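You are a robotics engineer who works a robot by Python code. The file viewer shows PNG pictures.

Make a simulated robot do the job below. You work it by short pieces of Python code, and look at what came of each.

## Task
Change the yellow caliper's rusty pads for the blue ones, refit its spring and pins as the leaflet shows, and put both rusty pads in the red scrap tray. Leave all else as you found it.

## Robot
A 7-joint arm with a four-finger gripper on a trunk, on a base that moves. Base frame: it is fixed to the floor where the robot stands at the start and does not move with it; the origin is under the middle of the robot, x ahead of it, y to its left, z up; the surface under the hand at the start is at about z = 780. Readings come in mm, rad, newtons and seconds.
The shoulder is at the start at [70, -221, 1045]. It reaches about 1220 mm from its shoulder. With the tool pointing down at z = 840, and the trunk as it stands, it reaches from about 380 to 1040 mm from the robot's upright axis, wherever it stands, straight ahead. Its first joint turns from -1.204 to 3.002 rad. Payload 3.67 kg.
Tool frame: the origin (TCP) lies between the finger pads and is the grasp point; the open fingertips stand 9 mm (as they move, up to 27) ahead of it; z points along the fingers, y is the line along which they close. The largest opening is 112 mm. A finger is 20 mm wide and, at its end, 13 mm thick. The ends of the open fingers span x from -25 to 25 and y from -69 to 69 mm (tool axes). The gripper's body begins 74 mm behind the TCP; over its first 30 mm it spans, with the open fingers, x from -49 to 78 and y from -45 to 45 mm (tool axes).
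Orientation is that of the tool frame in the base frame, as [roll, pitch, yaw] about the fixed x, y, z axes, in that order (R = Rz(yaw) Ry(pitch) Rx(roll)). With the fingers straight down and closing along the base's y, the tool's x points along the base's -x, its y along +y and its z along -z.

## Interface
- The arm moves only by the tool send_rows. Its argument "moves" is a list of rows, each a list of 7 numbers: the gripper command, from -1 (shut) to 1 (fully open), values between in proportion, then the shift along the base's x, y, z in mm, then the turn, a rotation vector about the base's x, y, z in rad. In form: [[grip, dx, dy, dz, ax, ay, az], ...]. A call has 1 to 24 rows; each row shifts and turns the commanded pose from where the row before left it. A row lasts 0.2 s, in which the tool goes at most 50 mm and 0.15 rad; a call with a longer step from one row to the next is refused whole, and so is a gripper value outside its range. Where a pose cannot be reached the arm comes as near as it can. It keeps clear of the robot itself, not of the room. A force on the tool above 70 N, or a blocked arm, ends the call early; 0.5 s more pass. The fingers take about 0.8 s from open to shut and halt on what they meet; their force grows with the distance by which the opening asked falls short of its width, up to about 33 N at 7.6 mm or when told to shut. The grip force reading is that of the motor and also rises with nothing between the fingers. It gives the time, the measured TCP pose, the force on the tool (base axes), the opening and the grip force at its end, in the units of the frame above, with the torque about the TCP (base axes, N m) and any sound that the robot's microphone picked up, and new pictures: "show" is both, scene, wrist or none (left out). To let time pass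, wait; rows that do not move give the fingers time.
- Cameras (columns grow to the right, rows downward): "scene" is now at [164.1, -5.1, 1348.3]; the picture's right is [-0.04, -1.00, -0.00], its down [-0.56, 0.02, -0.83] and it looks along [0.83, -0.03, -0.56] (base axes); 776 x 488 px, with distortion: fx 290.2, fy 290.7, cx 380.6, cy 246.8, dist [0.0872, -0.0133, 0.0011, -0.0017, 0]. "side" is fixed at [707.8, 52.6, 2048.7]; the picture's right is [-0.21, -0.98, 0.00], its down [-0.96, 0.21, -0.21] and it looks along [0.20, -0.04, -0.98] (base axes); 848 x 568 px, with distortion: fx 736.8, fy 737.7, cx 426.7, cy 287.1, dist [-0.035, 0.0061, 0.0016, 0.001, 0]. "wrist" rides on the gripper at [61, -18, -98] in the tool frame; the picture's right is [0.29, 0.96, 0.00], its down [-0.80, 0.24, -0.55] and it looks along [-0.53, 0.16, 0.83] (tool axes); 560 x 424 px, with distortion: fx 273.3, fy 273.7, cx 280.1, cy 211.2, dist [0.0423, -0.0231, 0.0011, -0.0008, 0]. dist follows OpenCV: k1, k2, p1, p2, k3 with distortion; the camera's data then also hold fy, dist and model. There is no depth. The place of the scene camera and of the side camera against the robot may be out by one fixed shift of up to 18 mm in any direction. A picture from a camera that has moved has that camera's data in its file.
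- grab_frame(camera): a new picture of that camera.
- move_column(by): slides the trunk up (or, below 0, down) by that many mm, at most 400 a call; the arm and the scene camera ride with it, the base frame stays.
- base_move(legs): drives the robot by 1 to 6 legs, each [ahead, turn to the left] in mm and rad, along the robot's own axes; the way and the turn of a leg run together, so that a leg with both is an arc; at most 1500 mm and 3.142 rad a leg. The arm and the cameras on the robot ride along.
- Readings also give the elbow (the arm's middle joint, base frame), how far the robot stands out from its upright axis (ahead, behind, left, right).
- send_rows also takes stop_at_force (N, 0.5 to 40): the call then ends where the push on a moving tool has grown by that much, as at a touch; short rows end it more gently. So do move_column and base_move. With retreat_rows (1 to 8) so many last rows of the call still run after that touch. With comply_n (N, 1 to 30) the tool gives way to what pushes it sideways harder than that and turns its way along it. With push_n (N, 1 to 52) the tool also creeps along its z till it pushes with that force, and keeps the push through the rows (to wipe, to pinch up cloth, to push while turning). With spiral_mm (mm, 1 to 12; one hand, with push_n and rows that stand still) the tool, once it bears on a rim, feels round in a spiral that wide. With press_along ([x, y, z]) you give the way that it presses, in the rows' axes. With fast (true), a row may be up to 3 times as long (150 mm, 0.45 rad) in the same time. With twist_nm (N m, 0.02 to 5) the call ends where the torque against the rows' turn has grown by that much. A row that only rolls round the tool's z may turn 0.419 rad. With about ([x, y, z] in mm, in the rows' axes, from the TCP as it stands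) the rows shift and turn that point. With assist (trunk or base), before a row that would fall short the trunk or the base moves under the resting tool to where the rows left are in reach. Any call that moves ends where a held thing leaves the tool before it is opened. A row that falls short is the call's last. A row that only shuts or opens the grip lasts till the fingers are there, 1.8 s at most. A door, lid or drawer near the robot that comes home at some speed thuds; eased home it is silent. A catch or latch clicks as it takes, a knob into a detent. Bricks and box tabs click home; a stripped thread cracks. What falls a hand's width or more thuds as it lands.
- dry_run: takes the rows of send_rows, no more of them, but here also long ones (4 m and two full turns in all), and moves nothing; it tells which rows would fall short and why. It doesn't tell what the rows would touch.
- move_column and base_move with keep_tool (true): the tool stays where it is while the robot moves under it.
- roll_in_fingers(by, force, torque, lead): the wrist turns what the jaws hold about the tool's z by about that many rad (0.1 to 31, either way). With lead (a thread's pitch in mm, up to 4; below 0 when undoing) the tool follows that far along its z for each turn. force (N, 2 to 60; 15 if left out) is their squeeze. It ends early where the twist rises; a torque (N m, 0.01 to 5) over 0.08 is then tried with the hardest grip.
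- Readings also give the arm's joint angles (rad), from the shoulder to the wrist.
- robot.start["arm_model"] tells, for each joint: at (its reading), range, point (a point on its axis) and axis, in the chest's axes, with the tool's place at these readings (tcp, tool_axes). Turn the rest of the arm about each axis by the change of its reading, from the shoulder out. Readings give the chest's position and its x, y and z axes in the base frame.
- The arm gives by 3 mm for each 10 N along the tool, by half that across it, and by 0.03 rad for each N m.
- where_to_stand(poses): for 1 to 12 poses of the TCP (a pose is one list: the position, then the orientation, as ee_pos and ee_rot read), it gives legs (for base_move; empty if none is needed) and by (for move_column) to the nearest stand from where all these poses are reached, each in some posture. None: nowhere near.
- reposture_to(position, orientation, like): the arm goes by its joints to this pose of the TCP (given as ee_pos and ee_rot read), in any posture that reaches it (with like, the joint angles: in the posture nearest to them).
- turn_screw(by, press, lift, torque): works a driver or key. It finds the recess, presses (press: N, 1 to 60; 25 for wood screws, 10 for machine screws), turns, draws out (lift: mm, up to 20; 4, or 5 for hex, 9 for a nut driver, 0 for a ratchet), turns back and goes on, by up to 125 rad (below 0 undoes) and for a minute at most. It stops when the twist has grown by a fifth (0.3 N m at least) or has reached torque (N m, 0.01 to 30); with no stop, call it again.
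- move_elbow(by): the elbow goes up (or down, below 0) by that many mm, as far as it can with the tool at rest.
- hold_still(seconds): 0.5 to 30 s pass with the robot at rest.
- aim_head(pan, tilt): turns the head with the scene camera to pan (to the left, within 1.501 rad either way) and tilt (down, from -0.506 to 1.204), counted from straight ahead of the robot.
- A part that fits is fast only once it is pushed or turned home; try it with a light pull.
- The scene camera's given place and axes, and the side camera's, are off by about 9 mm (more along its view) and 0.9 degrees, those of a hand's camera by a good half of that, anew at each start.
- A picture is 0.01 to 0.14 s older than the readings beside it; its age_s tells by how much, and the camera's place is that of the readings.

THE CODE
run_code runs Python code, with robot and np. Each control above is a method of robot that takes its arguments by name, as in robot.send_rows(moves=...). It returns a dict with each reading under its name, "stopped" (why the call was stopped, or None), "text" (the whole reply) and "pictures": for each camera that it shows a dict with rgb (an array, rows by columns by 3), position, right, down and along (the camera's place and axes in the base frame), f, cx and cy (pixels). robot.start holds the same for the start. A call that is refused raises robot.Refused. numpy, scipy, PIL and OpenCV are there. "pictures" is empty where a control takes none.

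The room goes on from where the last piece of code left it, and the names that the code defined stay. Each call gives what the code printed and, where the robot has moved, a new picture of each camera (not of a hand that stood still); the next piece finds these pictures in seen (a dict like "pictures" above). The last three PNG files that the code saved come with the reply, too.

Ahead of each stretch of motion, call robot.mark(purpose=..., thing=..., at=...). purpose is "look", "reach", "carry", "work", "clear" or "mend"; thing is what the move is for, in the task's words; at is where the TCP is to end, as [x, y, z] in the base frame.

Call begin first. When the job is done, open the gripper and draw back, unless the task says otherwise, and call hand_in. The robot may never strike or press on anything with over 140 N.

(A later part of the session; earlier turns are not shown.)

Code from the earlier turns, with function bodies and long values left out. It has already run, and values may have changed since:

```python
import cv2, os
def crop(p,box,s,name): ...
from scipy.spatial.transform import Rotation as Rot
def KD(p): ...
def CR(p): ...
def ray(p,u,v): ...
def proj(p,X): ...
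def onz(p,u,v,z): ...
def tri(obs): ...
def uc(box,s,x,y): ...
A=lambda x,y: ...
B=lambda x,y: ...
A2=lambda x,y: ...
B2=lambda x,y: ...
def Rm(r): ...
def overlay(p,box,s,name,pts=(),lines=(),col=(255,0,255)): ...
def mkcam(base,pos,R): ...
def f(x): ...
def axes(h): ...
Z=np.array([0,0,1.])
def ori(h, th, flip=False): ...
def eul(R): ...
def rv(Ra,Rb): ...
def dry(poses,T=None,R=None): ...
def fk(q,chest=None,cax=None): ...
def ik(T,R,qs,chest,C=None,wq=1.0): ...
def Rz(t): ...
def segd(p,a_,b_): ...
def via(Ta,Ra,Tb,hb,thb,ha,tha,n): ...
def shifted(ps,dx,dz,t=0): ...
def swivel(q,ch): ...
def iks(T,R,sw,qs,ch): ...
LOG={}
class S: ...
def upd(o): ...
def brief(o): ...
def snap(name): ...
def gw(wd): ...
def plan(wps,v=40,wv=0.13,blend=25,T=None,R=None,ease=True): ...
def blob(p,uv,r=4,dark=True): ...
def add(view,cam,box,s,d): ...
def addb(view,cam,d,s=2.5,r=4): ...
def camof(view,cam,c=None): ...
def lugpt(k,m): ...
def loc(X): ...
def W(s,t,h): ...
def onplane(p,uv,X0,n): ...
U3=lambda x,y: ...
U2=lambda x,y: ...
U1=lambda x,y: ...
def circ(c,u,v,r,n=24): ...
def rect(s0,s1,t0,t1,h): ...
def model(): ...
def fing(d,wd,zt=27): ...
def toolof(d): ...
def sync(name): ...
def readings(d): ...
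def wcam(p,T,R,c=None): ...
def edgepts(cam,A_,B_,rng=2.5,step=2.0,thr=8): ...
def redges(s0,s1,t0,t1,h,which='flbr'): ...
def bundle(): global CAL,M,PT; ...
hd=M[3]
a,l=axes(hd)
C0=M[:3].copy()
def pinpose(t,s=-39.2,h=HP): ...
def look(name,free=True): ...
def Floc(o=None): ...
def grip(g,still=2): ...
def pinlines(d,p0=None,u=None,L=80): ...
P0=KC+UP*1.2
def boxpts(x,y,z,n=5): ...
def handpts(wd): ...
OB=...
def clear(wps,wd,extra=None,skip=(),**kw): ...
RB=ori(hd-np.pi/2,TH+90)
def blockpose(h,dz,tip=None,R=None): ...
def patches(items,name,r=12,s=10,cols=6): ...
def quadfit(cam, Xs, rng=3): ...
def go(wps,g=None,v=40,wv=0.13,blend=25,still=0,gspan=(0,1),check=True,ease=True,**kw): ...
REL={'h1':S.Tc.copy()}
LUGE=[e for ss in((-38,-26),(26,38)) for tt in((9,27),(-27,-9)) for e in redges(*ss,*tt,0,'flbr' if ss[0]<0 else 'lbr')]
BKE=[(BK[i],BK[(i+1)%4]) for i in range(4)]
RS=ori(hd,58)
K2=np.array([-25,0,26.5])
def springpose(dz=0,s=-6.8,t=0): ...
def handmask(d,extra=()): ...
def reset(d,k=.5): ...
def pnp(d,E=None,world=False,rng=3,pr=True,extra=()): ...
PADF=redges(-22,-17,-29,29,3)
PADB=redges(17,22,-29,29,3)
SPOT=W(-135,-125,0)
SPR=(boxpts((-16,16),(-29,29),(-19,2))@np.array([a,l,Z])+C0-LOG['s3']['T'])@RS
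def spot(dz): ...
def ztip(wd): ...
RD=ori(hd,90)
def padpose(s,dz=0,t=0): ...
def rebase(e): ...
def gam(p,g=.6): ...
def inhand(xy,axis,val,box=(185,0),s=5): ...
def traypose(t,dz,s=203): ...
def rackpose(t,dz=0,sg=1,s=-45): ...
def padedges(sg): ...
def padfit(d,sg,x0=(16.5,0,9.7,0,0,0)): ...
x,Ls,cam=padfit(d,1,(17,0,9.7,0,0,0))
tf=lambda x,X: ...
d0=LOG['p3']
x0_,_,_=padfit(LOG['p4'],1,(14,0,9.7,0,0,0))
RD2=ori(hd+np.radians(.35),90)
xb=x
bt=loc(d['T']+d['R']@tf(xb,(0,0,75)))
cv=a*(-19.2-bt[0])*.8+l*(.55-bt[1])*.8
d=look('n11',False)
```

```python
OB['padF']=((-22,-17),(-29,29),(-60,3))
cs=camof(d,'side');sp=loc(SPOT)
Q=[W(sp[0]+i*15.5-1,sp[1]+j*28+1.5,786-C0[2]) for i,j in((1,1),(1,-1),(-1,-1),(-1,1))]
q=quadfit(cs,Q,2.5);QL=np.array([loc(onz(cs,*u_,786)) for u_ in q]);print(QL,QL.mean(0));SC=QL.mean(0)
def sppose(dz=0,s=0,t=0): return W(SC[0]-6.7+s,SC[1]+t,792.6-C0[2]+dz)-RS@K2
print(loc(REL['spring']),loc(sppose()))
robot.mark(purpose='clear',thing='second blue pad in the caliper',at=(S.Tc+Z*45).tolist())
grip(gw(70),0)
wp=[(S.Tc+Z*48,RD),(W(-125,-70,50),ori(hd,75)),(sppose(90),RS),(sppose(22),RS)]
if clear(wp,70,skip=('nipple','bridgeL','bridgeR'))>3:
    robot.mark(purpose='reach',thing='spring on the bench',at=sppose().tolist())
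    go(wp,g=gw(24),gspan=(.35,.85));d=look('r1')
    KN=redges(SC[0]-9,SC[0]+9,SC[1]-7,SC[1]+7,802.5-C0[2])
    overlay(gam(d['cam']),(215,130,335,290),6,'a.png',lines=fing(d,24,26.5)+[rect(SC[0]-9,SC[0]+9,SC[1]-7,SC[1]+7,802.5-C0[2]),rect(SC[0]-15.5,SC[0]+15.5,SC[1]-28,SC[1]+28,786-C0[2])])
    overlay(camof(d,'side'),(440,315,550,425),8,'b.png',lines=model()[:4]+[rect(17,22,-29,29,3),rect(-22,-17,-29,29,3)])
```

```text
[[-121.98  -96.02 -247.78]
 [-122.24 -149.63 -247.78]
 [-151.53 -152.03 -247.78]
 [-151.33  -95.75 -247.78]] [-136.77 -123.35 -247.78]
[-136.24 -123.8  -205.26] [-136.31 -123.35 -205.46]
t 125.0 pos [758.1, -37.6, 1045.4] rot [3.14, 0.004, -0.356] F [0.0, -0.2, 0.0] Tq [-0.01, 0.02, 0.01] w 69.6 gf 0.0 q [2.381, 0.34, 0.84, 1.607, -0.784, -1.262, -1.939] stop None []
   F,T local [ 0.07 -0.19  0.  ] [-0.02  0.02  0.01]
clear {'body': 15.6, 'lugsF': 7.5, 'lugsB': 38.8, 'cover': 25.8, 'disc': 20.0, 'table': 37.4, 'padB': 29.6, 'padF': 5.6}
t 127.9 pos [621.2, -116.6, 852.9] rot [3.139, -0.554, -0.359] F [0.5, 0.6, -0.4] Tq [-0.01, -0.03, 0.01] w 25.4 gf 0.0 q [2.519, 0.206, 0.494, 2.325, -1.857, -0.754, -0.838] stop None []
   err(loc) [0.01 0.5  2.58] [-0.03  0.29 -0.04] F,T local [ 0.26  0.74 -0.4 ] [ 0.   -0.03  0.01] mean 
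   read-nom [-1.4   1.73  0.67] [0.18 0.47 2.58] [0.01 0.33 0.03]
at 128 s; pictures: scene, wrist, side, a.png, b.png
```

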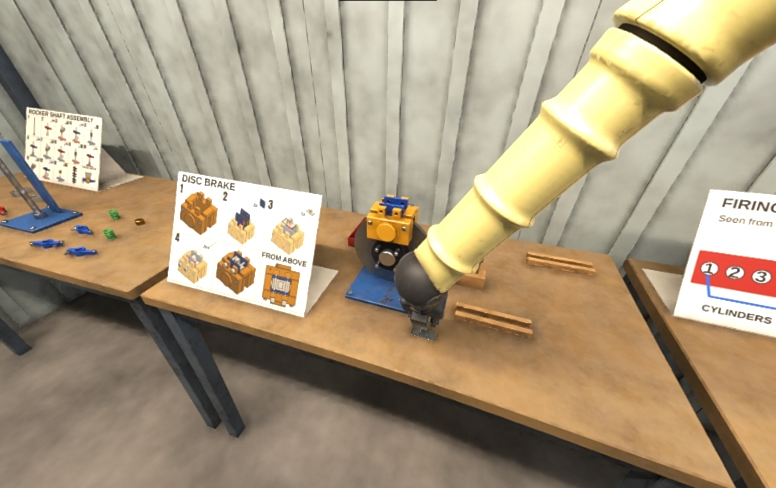

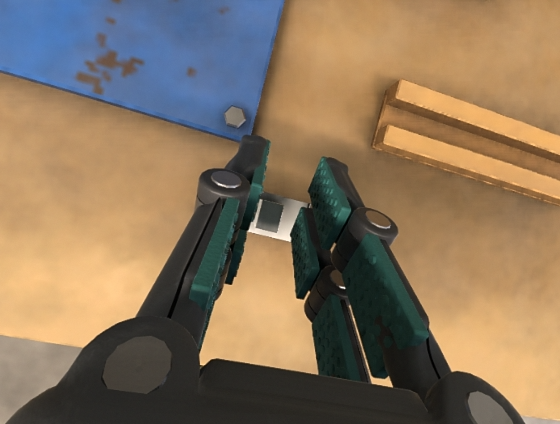

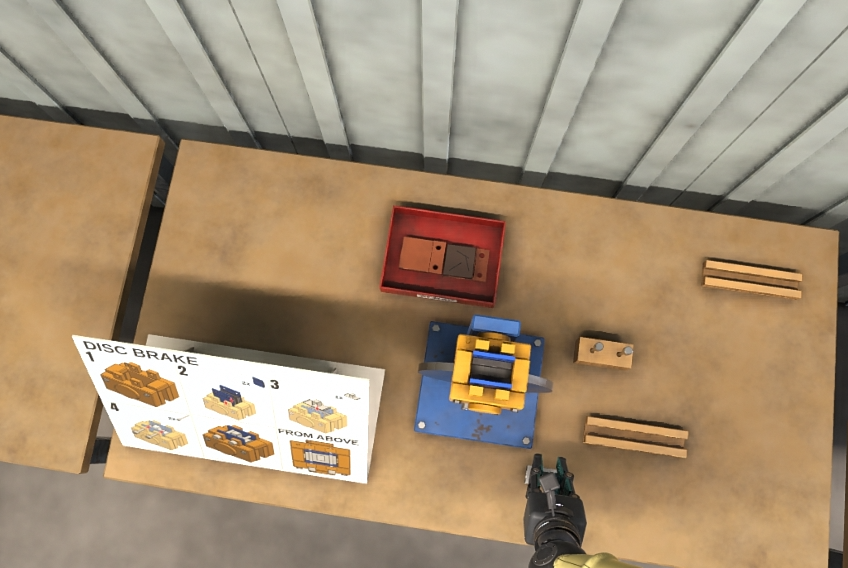

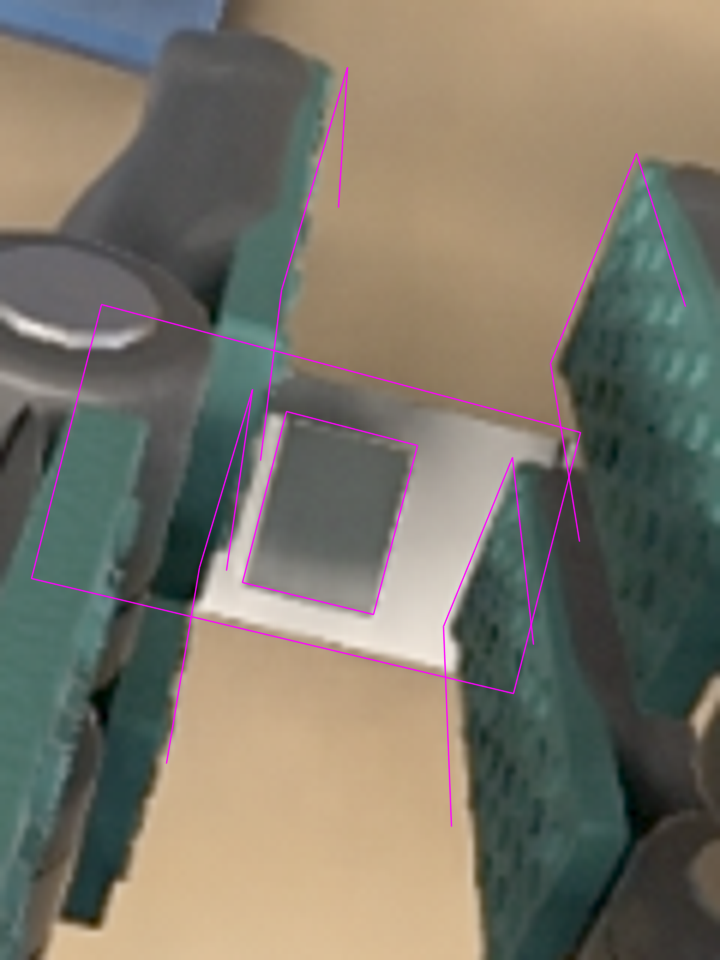

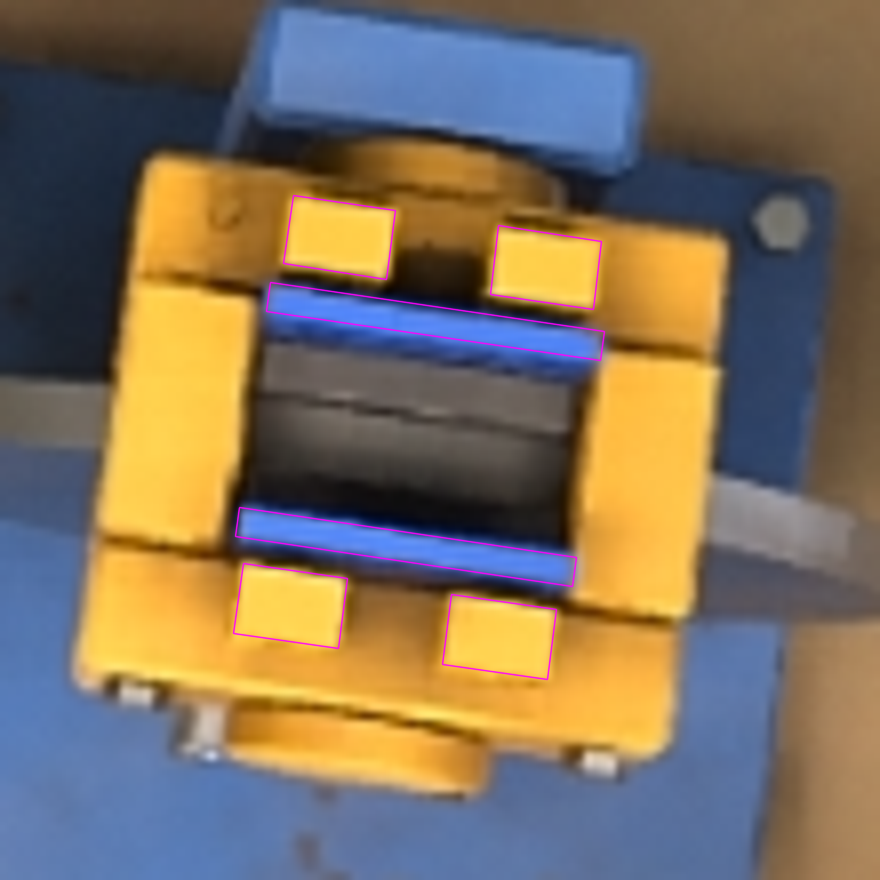

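```python
e=np.array([a,l,Z])@pnp(d,KN)
go([(sppose(-.8,-e[0]*.6,-e[1]*.6),RS)],v=7);d=look('r2');pnp(d,KN);print(loc(d['T']+d['R']@K2)-[SC[0],SC[1],800.5-C0[2]])
grip(-1,0);look('r3',False)
if 12<S.o['width']<16:
    robot.mark(purpose='carry',thing='spring onto the blue pads in the caliper',at=springpose().tolist())
    wp=[(S.Tc+Z*90,RS),(springpose(55)-a*110-l*70,RS),(springpose(58),RS),(springpose(32),RS)]
    if clear(wp,14,SPR,skip=('table',))>5:
        go(wp);d=look('r4');pnp(d,LUGE+PADF+PADB,extra=[SPR])
        im=np.hstack([gam(LOG[n]['wrist'])['rgb'][130:300,220:330] for n in('s4','r4')]);crop(im,(0,0,220,170),6,'a.png')
```

```text
pnp n 37 med px 0.14 true-nom(loc) [0.08 0.42 1.32] [-0.11  0.31  0.03]
t 129.2 pos [621.4, -118.2, 827.7] rot [-3.141, -0.559, -0.359] F [0.7, 0.1, -0.6] Tq [-0.01, 0.0, 0.01] w 25.4 gf 0.1 q [2.47, 0.197, 0.483, 2.325, -1.939, -0.768, -0.764] stop None []
   err(loc) [ 0.8  -0.67  0.18] [ 0.02 -0.04  0.06] F,T local [ 0.62  0.34 -0.6 ] [-0.01 -0.    0.01] mean 
   read-nom [ 1.05 -0.66  0.13] [ 0.52 -0.91  0.18] [ 0.03 -0.05  0.09]
   pnp n 58 med px 0.08 true-nom(loc) [ 1.31 -0.23  0.07] [ 0.05 -0.04  0.09]
[-5.41 -0.47 -8.64]
t 129.8 pos [621.3, -118.2, 827.5] rot [-3.141, -0.559, -0.359] F [-0.2, 0.0, -0.1] Tq [-0.02, 0.01, -0.01] w 14.1 gf 32.9 q [2.47, 0.197, 0.483, 2.325, -1.939, -0.768, -0.763] stop None []
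   F,T local [-0.19 -0.07 -0.1 ] [-0.02  0.   -0.01]
   read-nom [ 0.97 -0.66  0.02] [ 0.42 -0.91 -0.02] [ 0.03 -0.06  0.1 ]
clear {'body': 33.3, 'bridgeL': 26.3, 'bridgeR': 26.3, 'lugsF': 15.7, 'lugsB': 16.0, 'disc': 37.3, 'nipple': 23.3, 'padB': 9.4, 'padF': 9.3}
t 132.9 pos [794.9, -52.9, 1095.7] rot [-3.141, -0.559, -0.359] F [0.6, 0.1, -0.5] Tq [0.02, -0.01, 0.01] w 14.1 gf 32.7 q [2.595, 0.22, 0.672, 1.766, -1.185, -0.96, -1.655] stop None []
   err(loc) [ 3.5  -2.08  2.9 ] [ 0.02 -0.04  0.06] F,T local [ 0.53  0.3  -0.5 ] [ 0.02 -0.    0.01] mean 
   read-nom [ 3.05 -0.8   0.24] [ 2.54 -3.18  2.9 ] [ 0.04 -0.05  0.07]
   pnp n 37 med px 0.1 true-nom(loc) [ 3.19 -0.17  0.67] [ 0.06 -0.04  0.07]
at 133 s; pictures: scene, wrist, side, a.png
```

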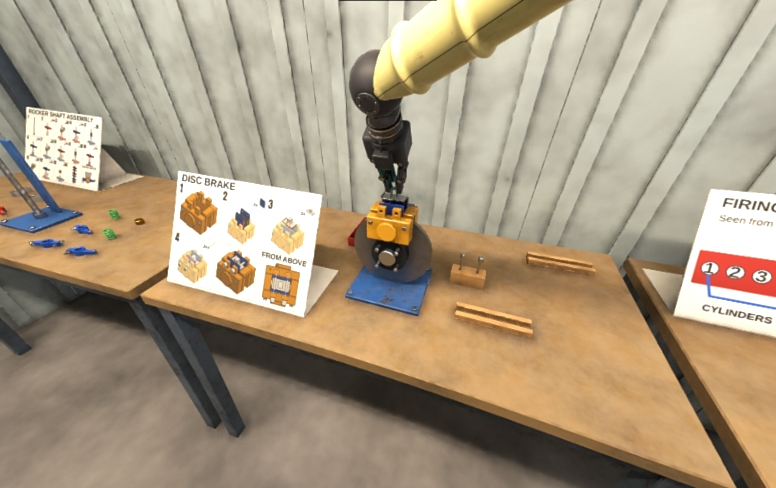

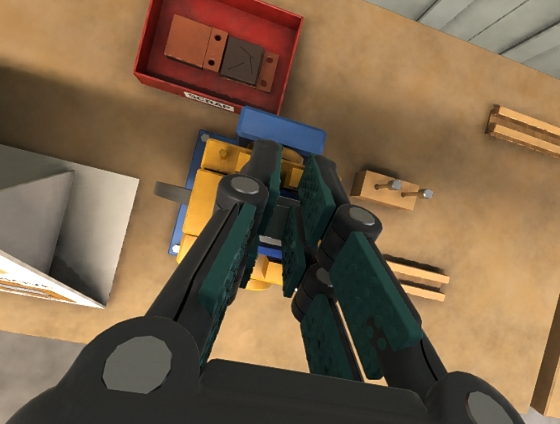

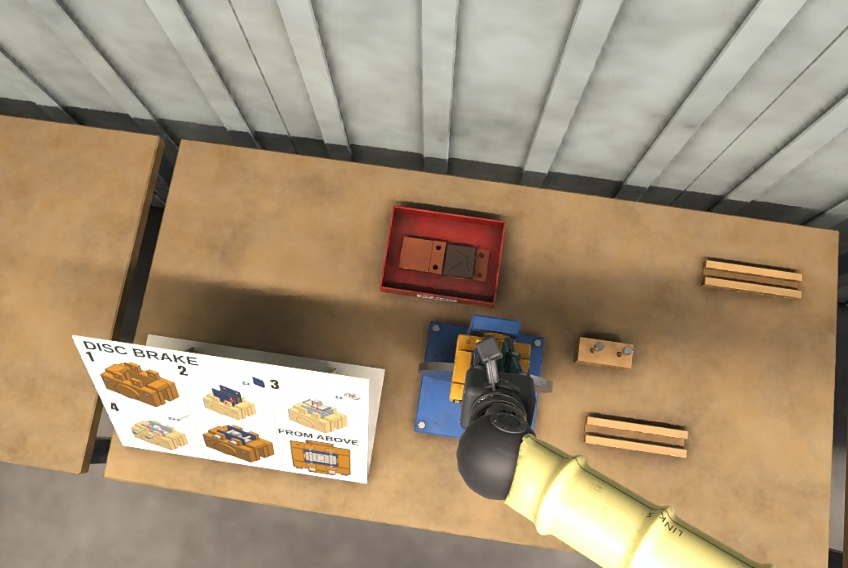

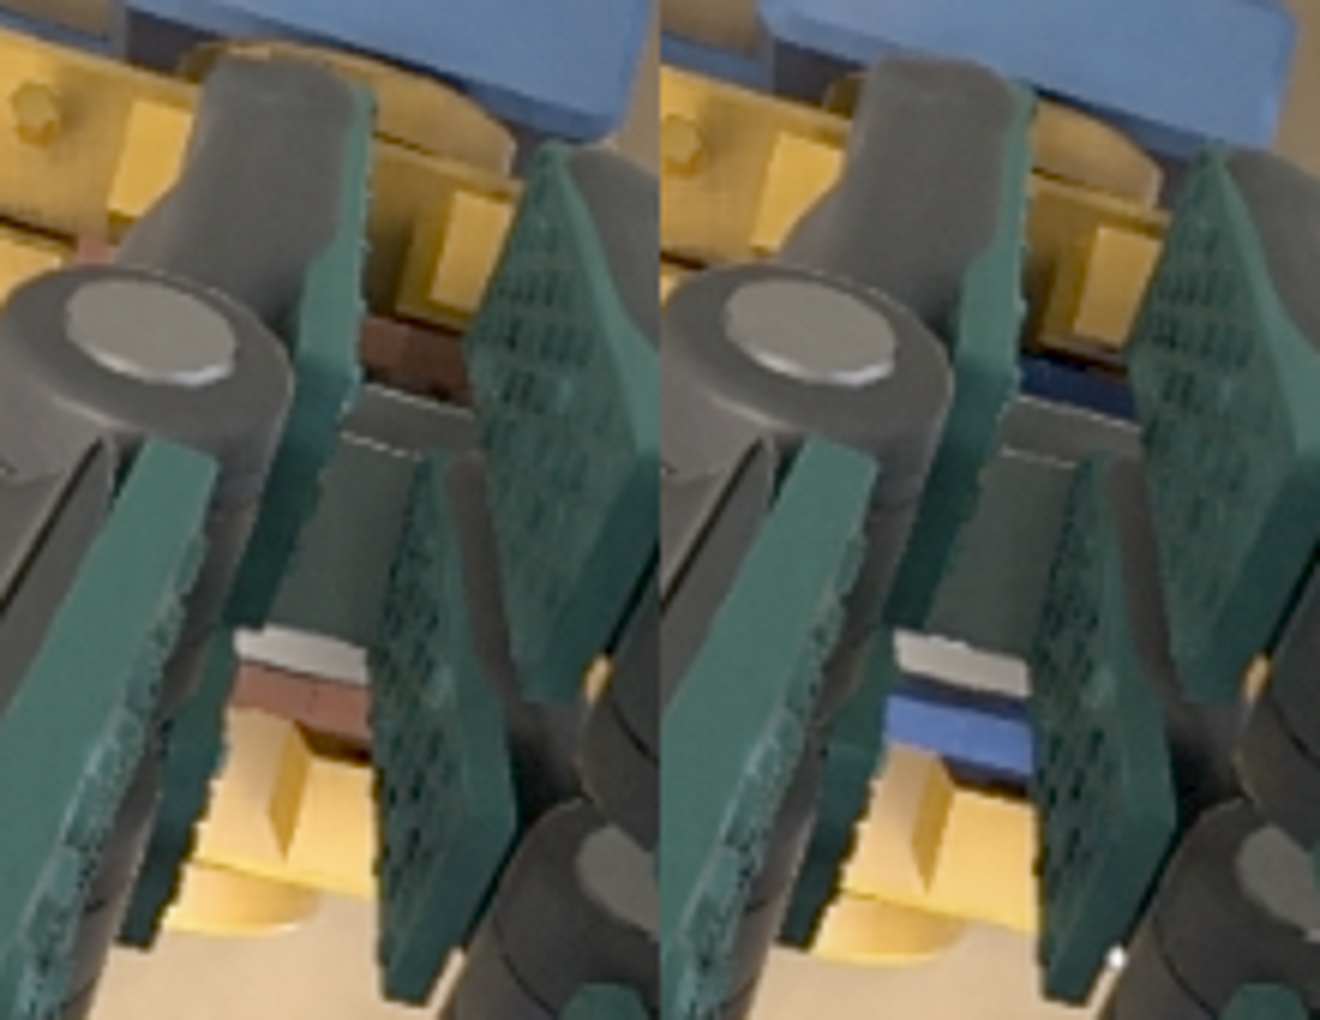

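```python
rebase((1.3,-.5,0))
go([(S.Tc-a*1.7+l*.3-Z*6,RS)],v=4)
d=look('r5');pnp(d,LUGE+PADF,extra=[SPR]);k=loc(d['T']+d['R']@K2);print(k)
cv=a*(-5.6-k[0])*.8+l*(.2-k[1])*.7
if np.linalg.norm(cv)<2:
    o=go([(S.Tc+cv-Z*2,RS),(S.Tc+cv-Z*(k[2]+11),RS)],v=3.5,blend=1,stop_at_force=3)
    d=look('r6',False);pnp(d,LUGE+PADF,extra=[SPR]);k=loc(d['T']+d['R']@K2);print(k)
im=np.hstack([gam(LOG['s3']['wrist'])['rgb'][130:300,220:330],gam(d['wrist'])['rgb'][130:300,220:330]]);crop(im,(0,0,220,170),6,'a.png')
```

```text
t 133.9 pos [792.4, -48.1, 1087.7] rot [-3.141, -0.559, -0.359] F [-1.0, 0.7, -0.3] Tq [0.02, -0.01, 0.02] w 14.1 gf 33.0 q [2.588, 0.222, 0.677, 1.778, -1.203, -0.96, -1.634] stop None []
   err(loc) [-0.13  1.73  0.9 ] [ 0.02 -0.04  0.06] F,T local [-1.18  0.3  -0.3 ] [ 0.02 -0.    0.02] mean 
   read-nom [-1.5   1.89  0.53] [0.48 1.67 0.9 ] [ 0.05 -0.05  0.11]
   pnp n 30 med px 0.07 true-nom(loc) [-0.69  0.91  0.37] [ 0.06 -0.03  0.11]
[-7.87  0.73 17.67]
t 136.4 pos [793.3, -51.8, 1061.0] rot [-3.141, -0.559, -0.359] F [-0.5, 0.3, 1.0] Tq [0.03, 0.01, 0.0] w 14.1 gf 32.9 q [2.573, 0.209, 0.654, 1.799, -1.229, -0.922, -1.599] stop stopped in row 10: the force on the tool changed by as much as was asked; the commanded pose now lies on the row's line, as far along as the tool got []
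   err(loc) [ 0.19 -1.04  2.86] [ 0.02 -0.04  0.06] F,T local [-0.57  0.1   1.  ] [0.02 0.02 0.  ] mean 
   read-nom [-1.55  1.61 -0.07] [-0.19 -1.05  0.07] [ 0.01 -0.06  0.09]
   pnp n 47 med px 0.16 true-nom(loc) [-0.77 -0.11  0.51] [ 0.02 -0.05  0.1 ]
[-6.12 -0.67 -8.07]
at 136 s; pictures: scene, wrist, side, a.png
```

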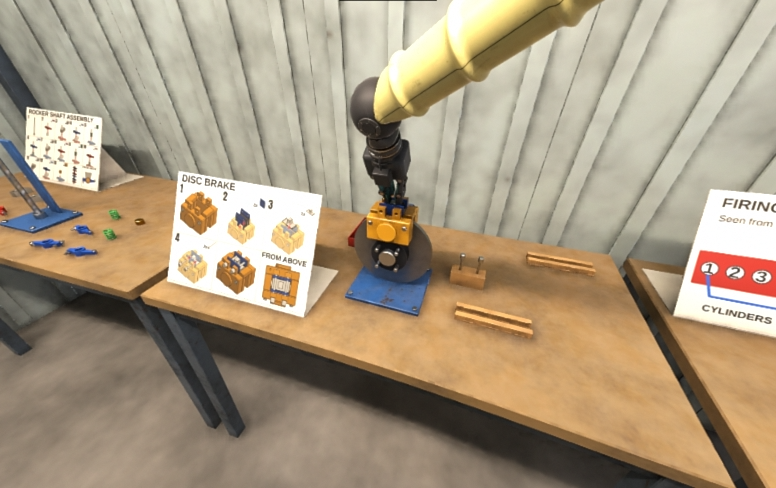

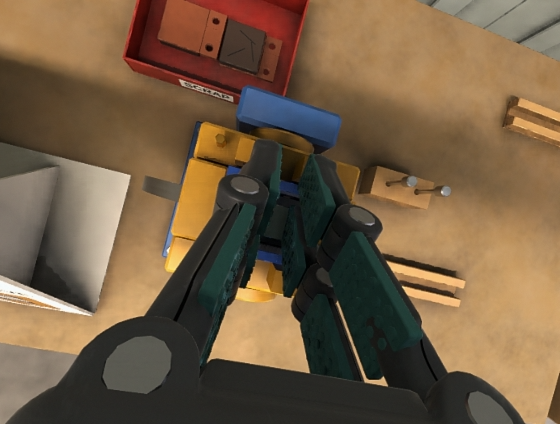

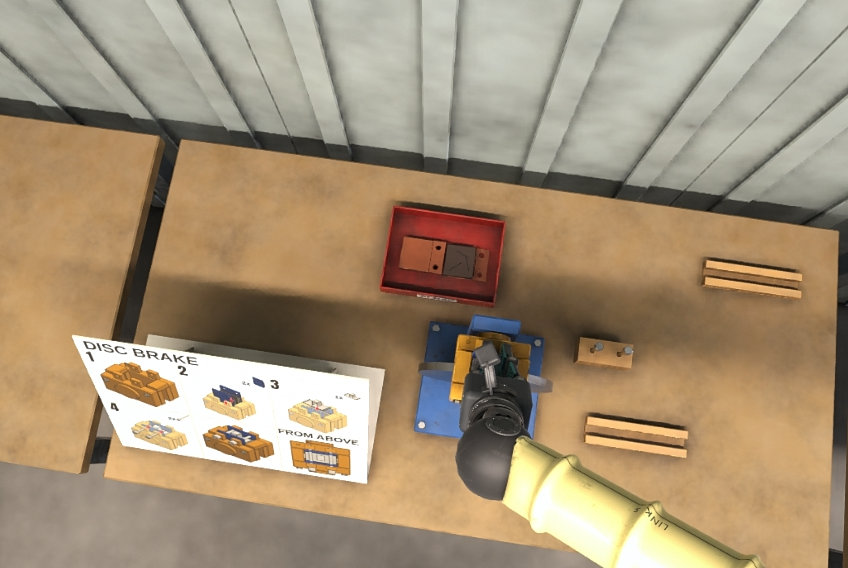

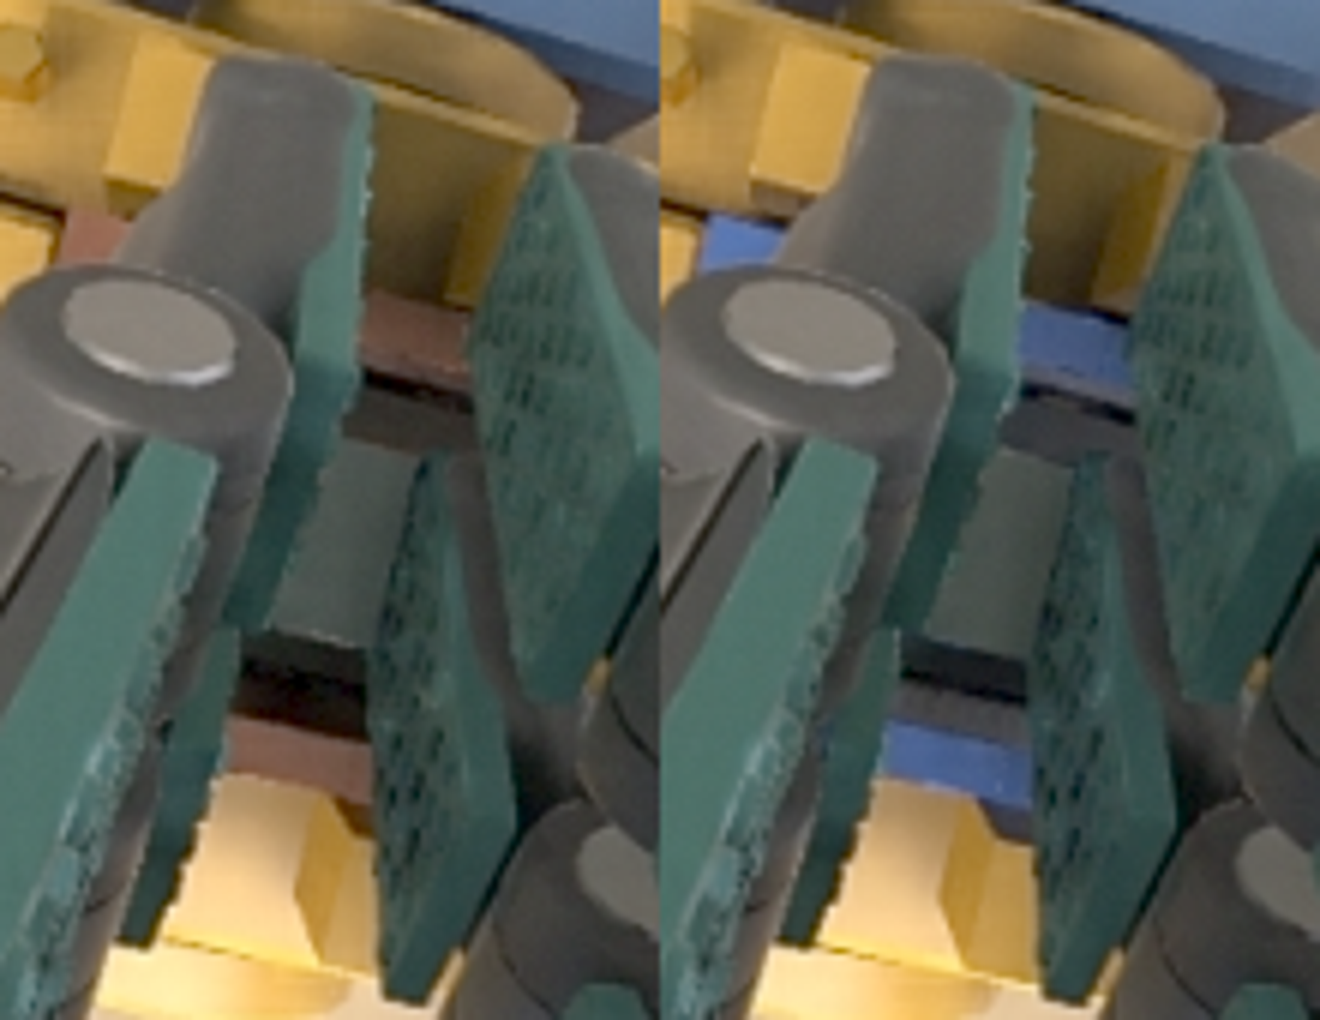

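```python
robot.mark(purpose='work',thing='spring: seat it on the pads',at=(S.Tc-Z*1).tolist())
go([(S.Tc+a*.6+l*.8-Z*.8,RS)],v=3,still=2)
robot.mark(purpose='clear',thing='spring in the caliper',at=(S.Tc+Z*50).tolist())
grip(gw(24),0);d=look('r7');pnp(d,LUGE+PADF)
overlay(gam(d['cam']),(215,130,335,290),6,'a.png',lines=model()[:4]+[rect(-9,9,-7,7,2),rect(-22,-17,-29,29,3),rect(17,22,-29,29,3)])
it=[]
for h in('h1','h2'):
    for n in('n5','n11','n8','r6','r7'):
        dd=dict(LOG[n]);pnp(dd,BKE+[(W(*e[0]),W(*e[1])) for e in LUGE[8:]],True,pr=False);it.append((dd['cam'],PT[h]+Z*53,n+h))
    it.append((camof(d,'side'),PT[h]+Z*53,'side'+h))
bx=patches(it,'b.png',r=16,s=7)
```

```text
t 137.1 pos [793.2, -48.8, 1062.2] rot [-3.141, -0.559, -0.359] F [0.2, -1.0, 3.4] Tq [0.01, -0.02, -0.05] w 14.1 gf 32.8 q [2.573, 0.208, 0.654, 1.799, -1.229, -0.922, -1.597] stop None []
   err(loc) [-1.56  0.93  2.07] [ 0.02 -0.04  0.06] F,T local [ 0.54 -0.87  3.4 ] [ 0.02 -0.02 -0.05] mean [ 0.74 -0.3   2.38]
t 137.9 pos [793.4, -48.7, 1060.5] rot [-3.141, -0.559, -0.359] F [-0.2, 0.2, 0.2] Tq [0.01, 0.01, -0.01] w 24.2 gf 0.0 q [2.571, 0.206, 0.653, 1.799, -1.229, -0.92, -1.597] stop None []
   F,T local [-0.26  0.12  0.2 ] [ 0.01  0.01 -0.01]
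   read-nom [-0.98  1.1  -0.79] [-0.93  1.52  0.37] [ 0.04 -0.05  0.13]
   pnp n 90 med px 0.12 true-nom(loc) [-1.35  0.19 -0.31] [ 0.05 -0.03  0.11]
at 138 s; pictures: scene, wrist, side, a.png, b.png
```

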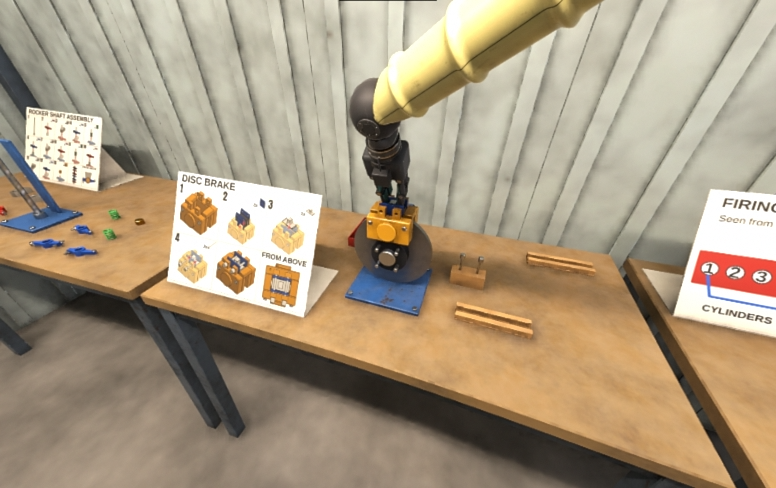

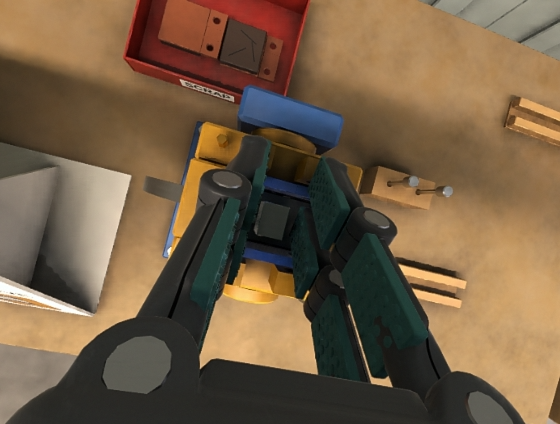

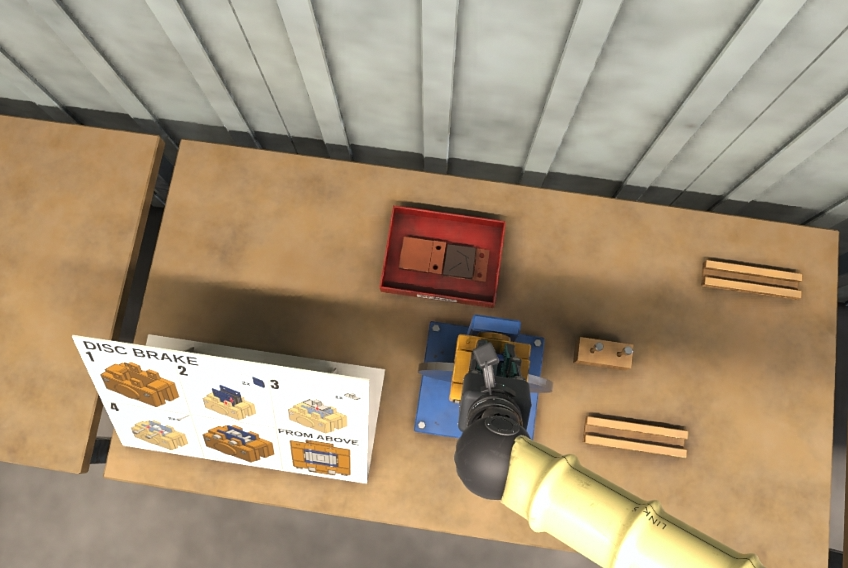

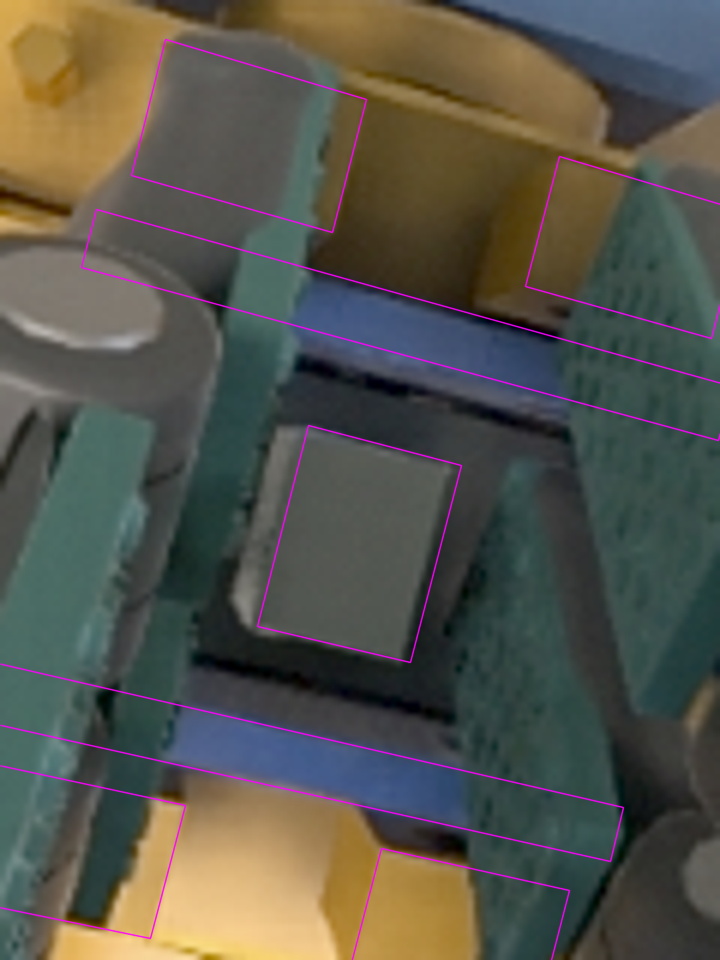

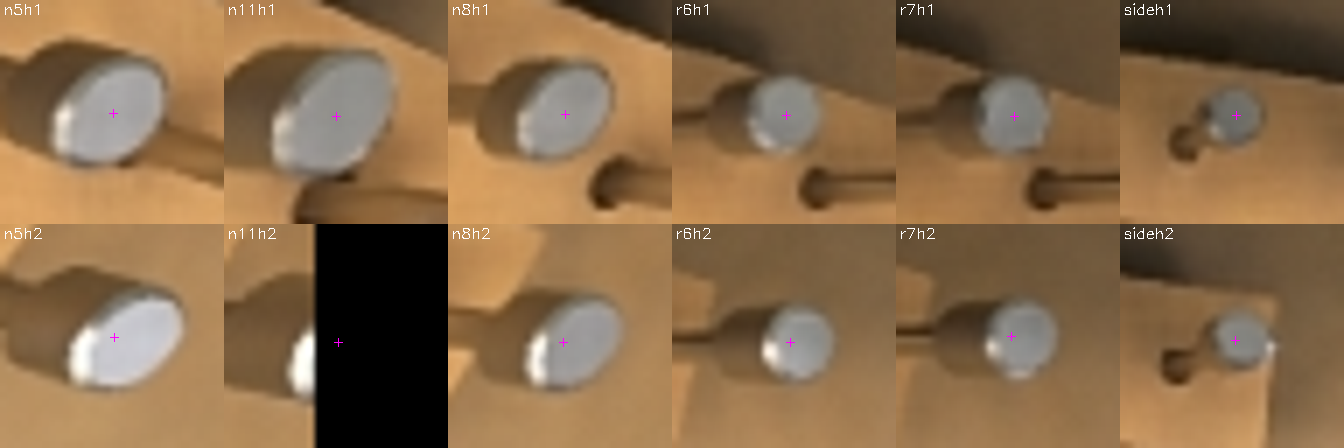

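```python
rebase((-.5,.2,0))
ob=[(it[i][0],bx[i][0]+(x-224*(i%6))/7-.5,bx[i][1]+(y-224*(i//6))/7-.5) for i,x,y in[(6,129,343),(8,576,341),(9,799,343),(10,1023,337),(11,1241,339)]]
H2,e=tri(ob);print(np.array([a,l,Z])@(H2-PT['h2']),e)
ob=[(it[i][0],bx[i][0]+(x-224*(i%6))/7-.5,bx[i][1]+(y-224*(i//6))/7-.5) for i,x,y in[(0,113,112),(1,338,114),(2,566,112),(3,786,113),(4,1015,114),(5,1236,115)]]
H1,e=tri(ob);print(np.array([a,l,Z])@(H1-PT['h1']),e)
def leanpose(H,h):
    u=(PT[h]-Z*18)-H;u/=np.linalg.norm(u);R=Rot.from_rotvec(np.cross(-Z,u)).as_matrix()@RB
    return H+u*14-R@P0,R,u
T2,RB2,u2=leanpose(H2,'h2');print(loc(T2),loc(REL['h2']),u2)
wp=[(S.Tc+Z*50,RS),(W(20,-130,70),ori(hd-.7,90)),(T2+Z*80,RB2),(T2+Z*18,RB2)]
if clear(wp,24,skip=('padF','padB','pin2','body','bridgeL','bridgeR'))>3:
    robot.mark(purpose='reach',thing='left pin in the block',at=T2.tolist())
    go(wp);d=look('q1');e=np.array([a,l,Z])@pnp(d,BKE,True)
    def headl(H,u): return [circ(H+u*s_,a,l,6.8) for s_ in(0,14)]
    overlay(gam(d['cam']),(215,0,385,200),5,'a.png',lines=headl(H2,u2)+[circ(PT[h],a,l,4) for h in('h1','h2')])
    overlay(camof(d,'side'),(440,315,550,425),8,'b.png',lines=[rect(-9,9,-7,7,2)])
```

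```text
[ 0.22 -0.84 54.48] [0.3, 0.3, 0.3, 0.1, 0.1]
[ 0.24  0.19 53.16] [0.1, 0.1, 0.0, 0.2, 0.1, 0.1]
[  79.91 -223.25 -135.67] [  80.   -222.44 -135.45] [ 0.    0.01 -1.  ]
clear {'lugsF': 15.3, 'lugsB': 12.8, 'cover': 24.5, 'disc': 20.5, 'nipple': 21.4, 'pin1': 27.8}
t 142.4 pos [787.8, -285.9, 918.0] rot [3.138, 0.763, -1.933] F [0.0, -0.6, 0.2] Tq [-0.03, 0.01, -0.01] w 24.2 gf 0.1 q [2.339, 0.915, 0.548, 1.751, -0.393, -0.682, -1.189] stop None []
   err(loc) [-0.68  0.58  1.89] [ 0.04 -0.04 -0.  ] F,T local [ 0.21 -0.56  0.2 ] [-0.03 -0.   -0.01] mean 
   read-nom [1.8  1.7  0.92] [-0.43  0.78  1.89] [ 0.12 -0.09  0.01]
   pnp n 144 med px 0.07 true-nom(loc) [0.08 0.8  1.28] [ 0.17 -0.05 -0.03]
at 142 s; pictures: scene, wrist, side, a.png, b.png
```

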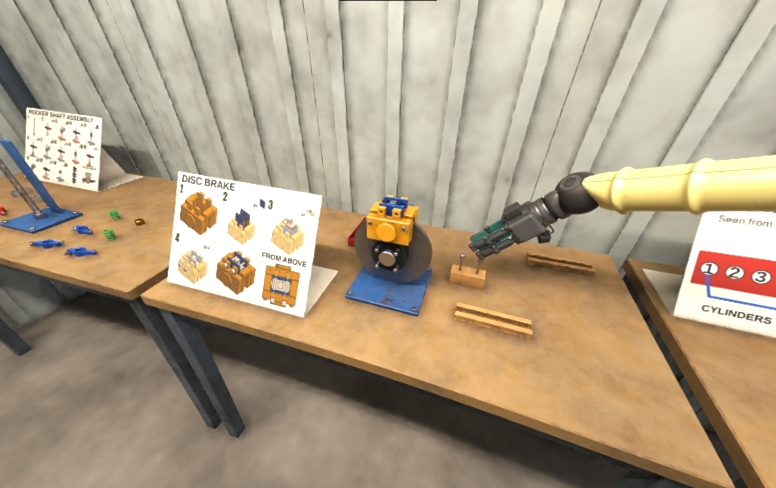

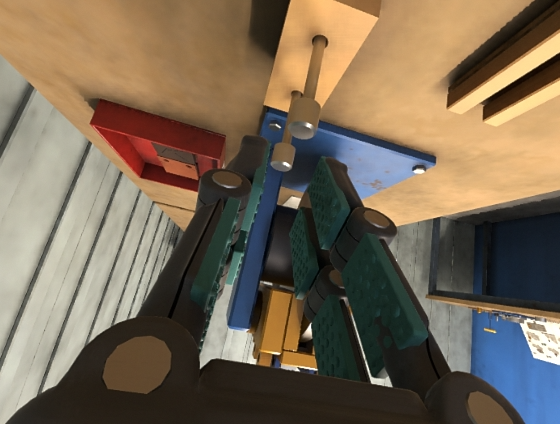

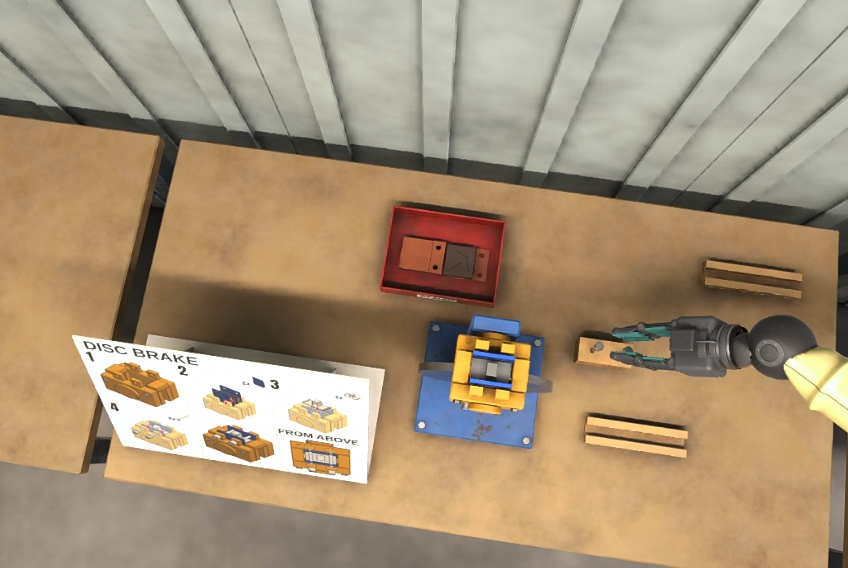

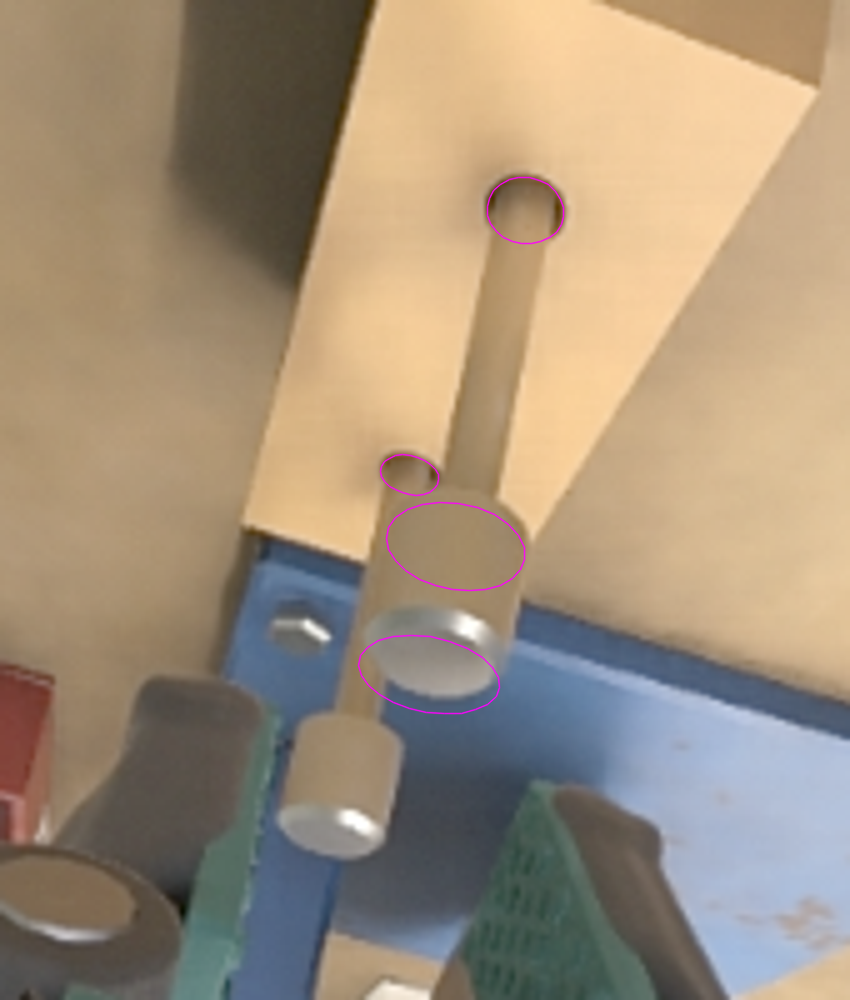

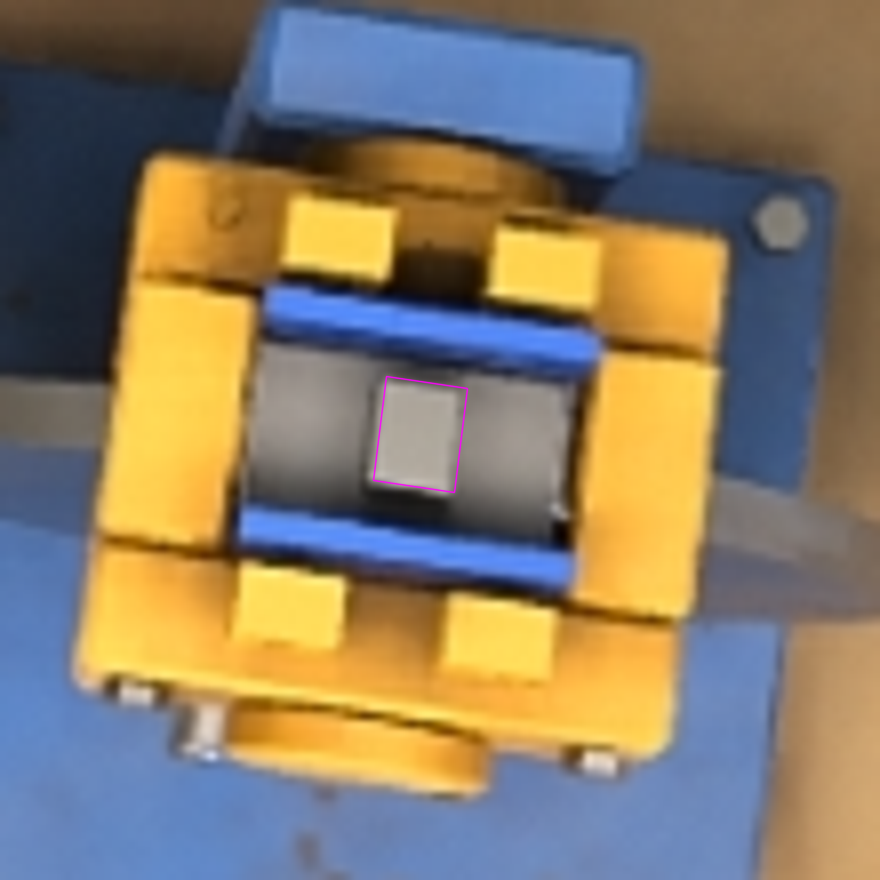

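```python
ob=[(it[i][0],bx[i][0]+(x-224*(i%6))/7-.5,bx[i][1]+(y-224*(i//6))/7-.5) for i,x,y in[(6,129,343),(8,576,341),(9,799,343),(10,1023,337),(11,1241,339)]]
H2,e_=tri(ob+[(d['cam'],*uc((215,0),5,436,659))]*2);print(np.array([a,l,Z])@(H2-PT['h2']),e_)
ob=[(it[i][0],bx[i][0]+(x-224*(i%6))/7-.5,bx[i][1]+(y-224*(i//6))/7-.5) for i,x,y in[(0,113,112),(1,338,114),(2,566,112),(3,786,113),(4,1015,114),(5,1236,115)]]
H1,e_=tri(ob+[(d['cam'],*uc((215,0),5,331,833))]*2);print(np.array([a,l,Z])@(H1-PT['h1']),e_)
T2,RB2,u2=leanpose(H2,'h2')
go([(T2-(a*e[0]+l*e[1]+Z*e[2])*.6,RB2)],v=6)
d=look('q2');pnp(d,BKE,True)
overlay(gam(d['cam']),(215,0,385,200),5,'a.png',lines=pinlines(d)+[circ(PT[h],a,l,4) for h in('h1','h2')])
```

```text
[ 0.29 -1.69 53.24] [0.5, 0.4, 0.2, 0.3, 0.5, 0.3, 0.3]
[ 0.2   0.1  53.01] [0.1, 0.1, 0.1, 0.3, 0.1, 0.0, 0.2, 0.2]
t 143.7 pos [789.5, -290.7, 896.4] rot [3.134, 0.772, -1.935] F [-0.2, -0.5, -1.1] Tq [0.05, -0.01, 0.0] w 24.2 gf 0.1 q [2.304, 0.925, 0.555, 1.751, -0.389, -0.665, -1.215] stop None []
   err(loc) [ 2.54 -1.69  0.3 ] [-0.09  0.12  0.05] F,T local [-0.01 -0.54 -1.1 ] [0.05 0.01 0.  ] mean 
   read-nom [-0.18  0.17  1.16] [ 1.79 -2.48  0.3 ] [-0.07  0.07  0.07]
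   pnp n 174 med px 0.07 true-nom(loc) [ 0.63 -0.25  0.61] [-0.06  0.04  0.01]
at 144 s; pictures: scene, wrist, side, a.png
```

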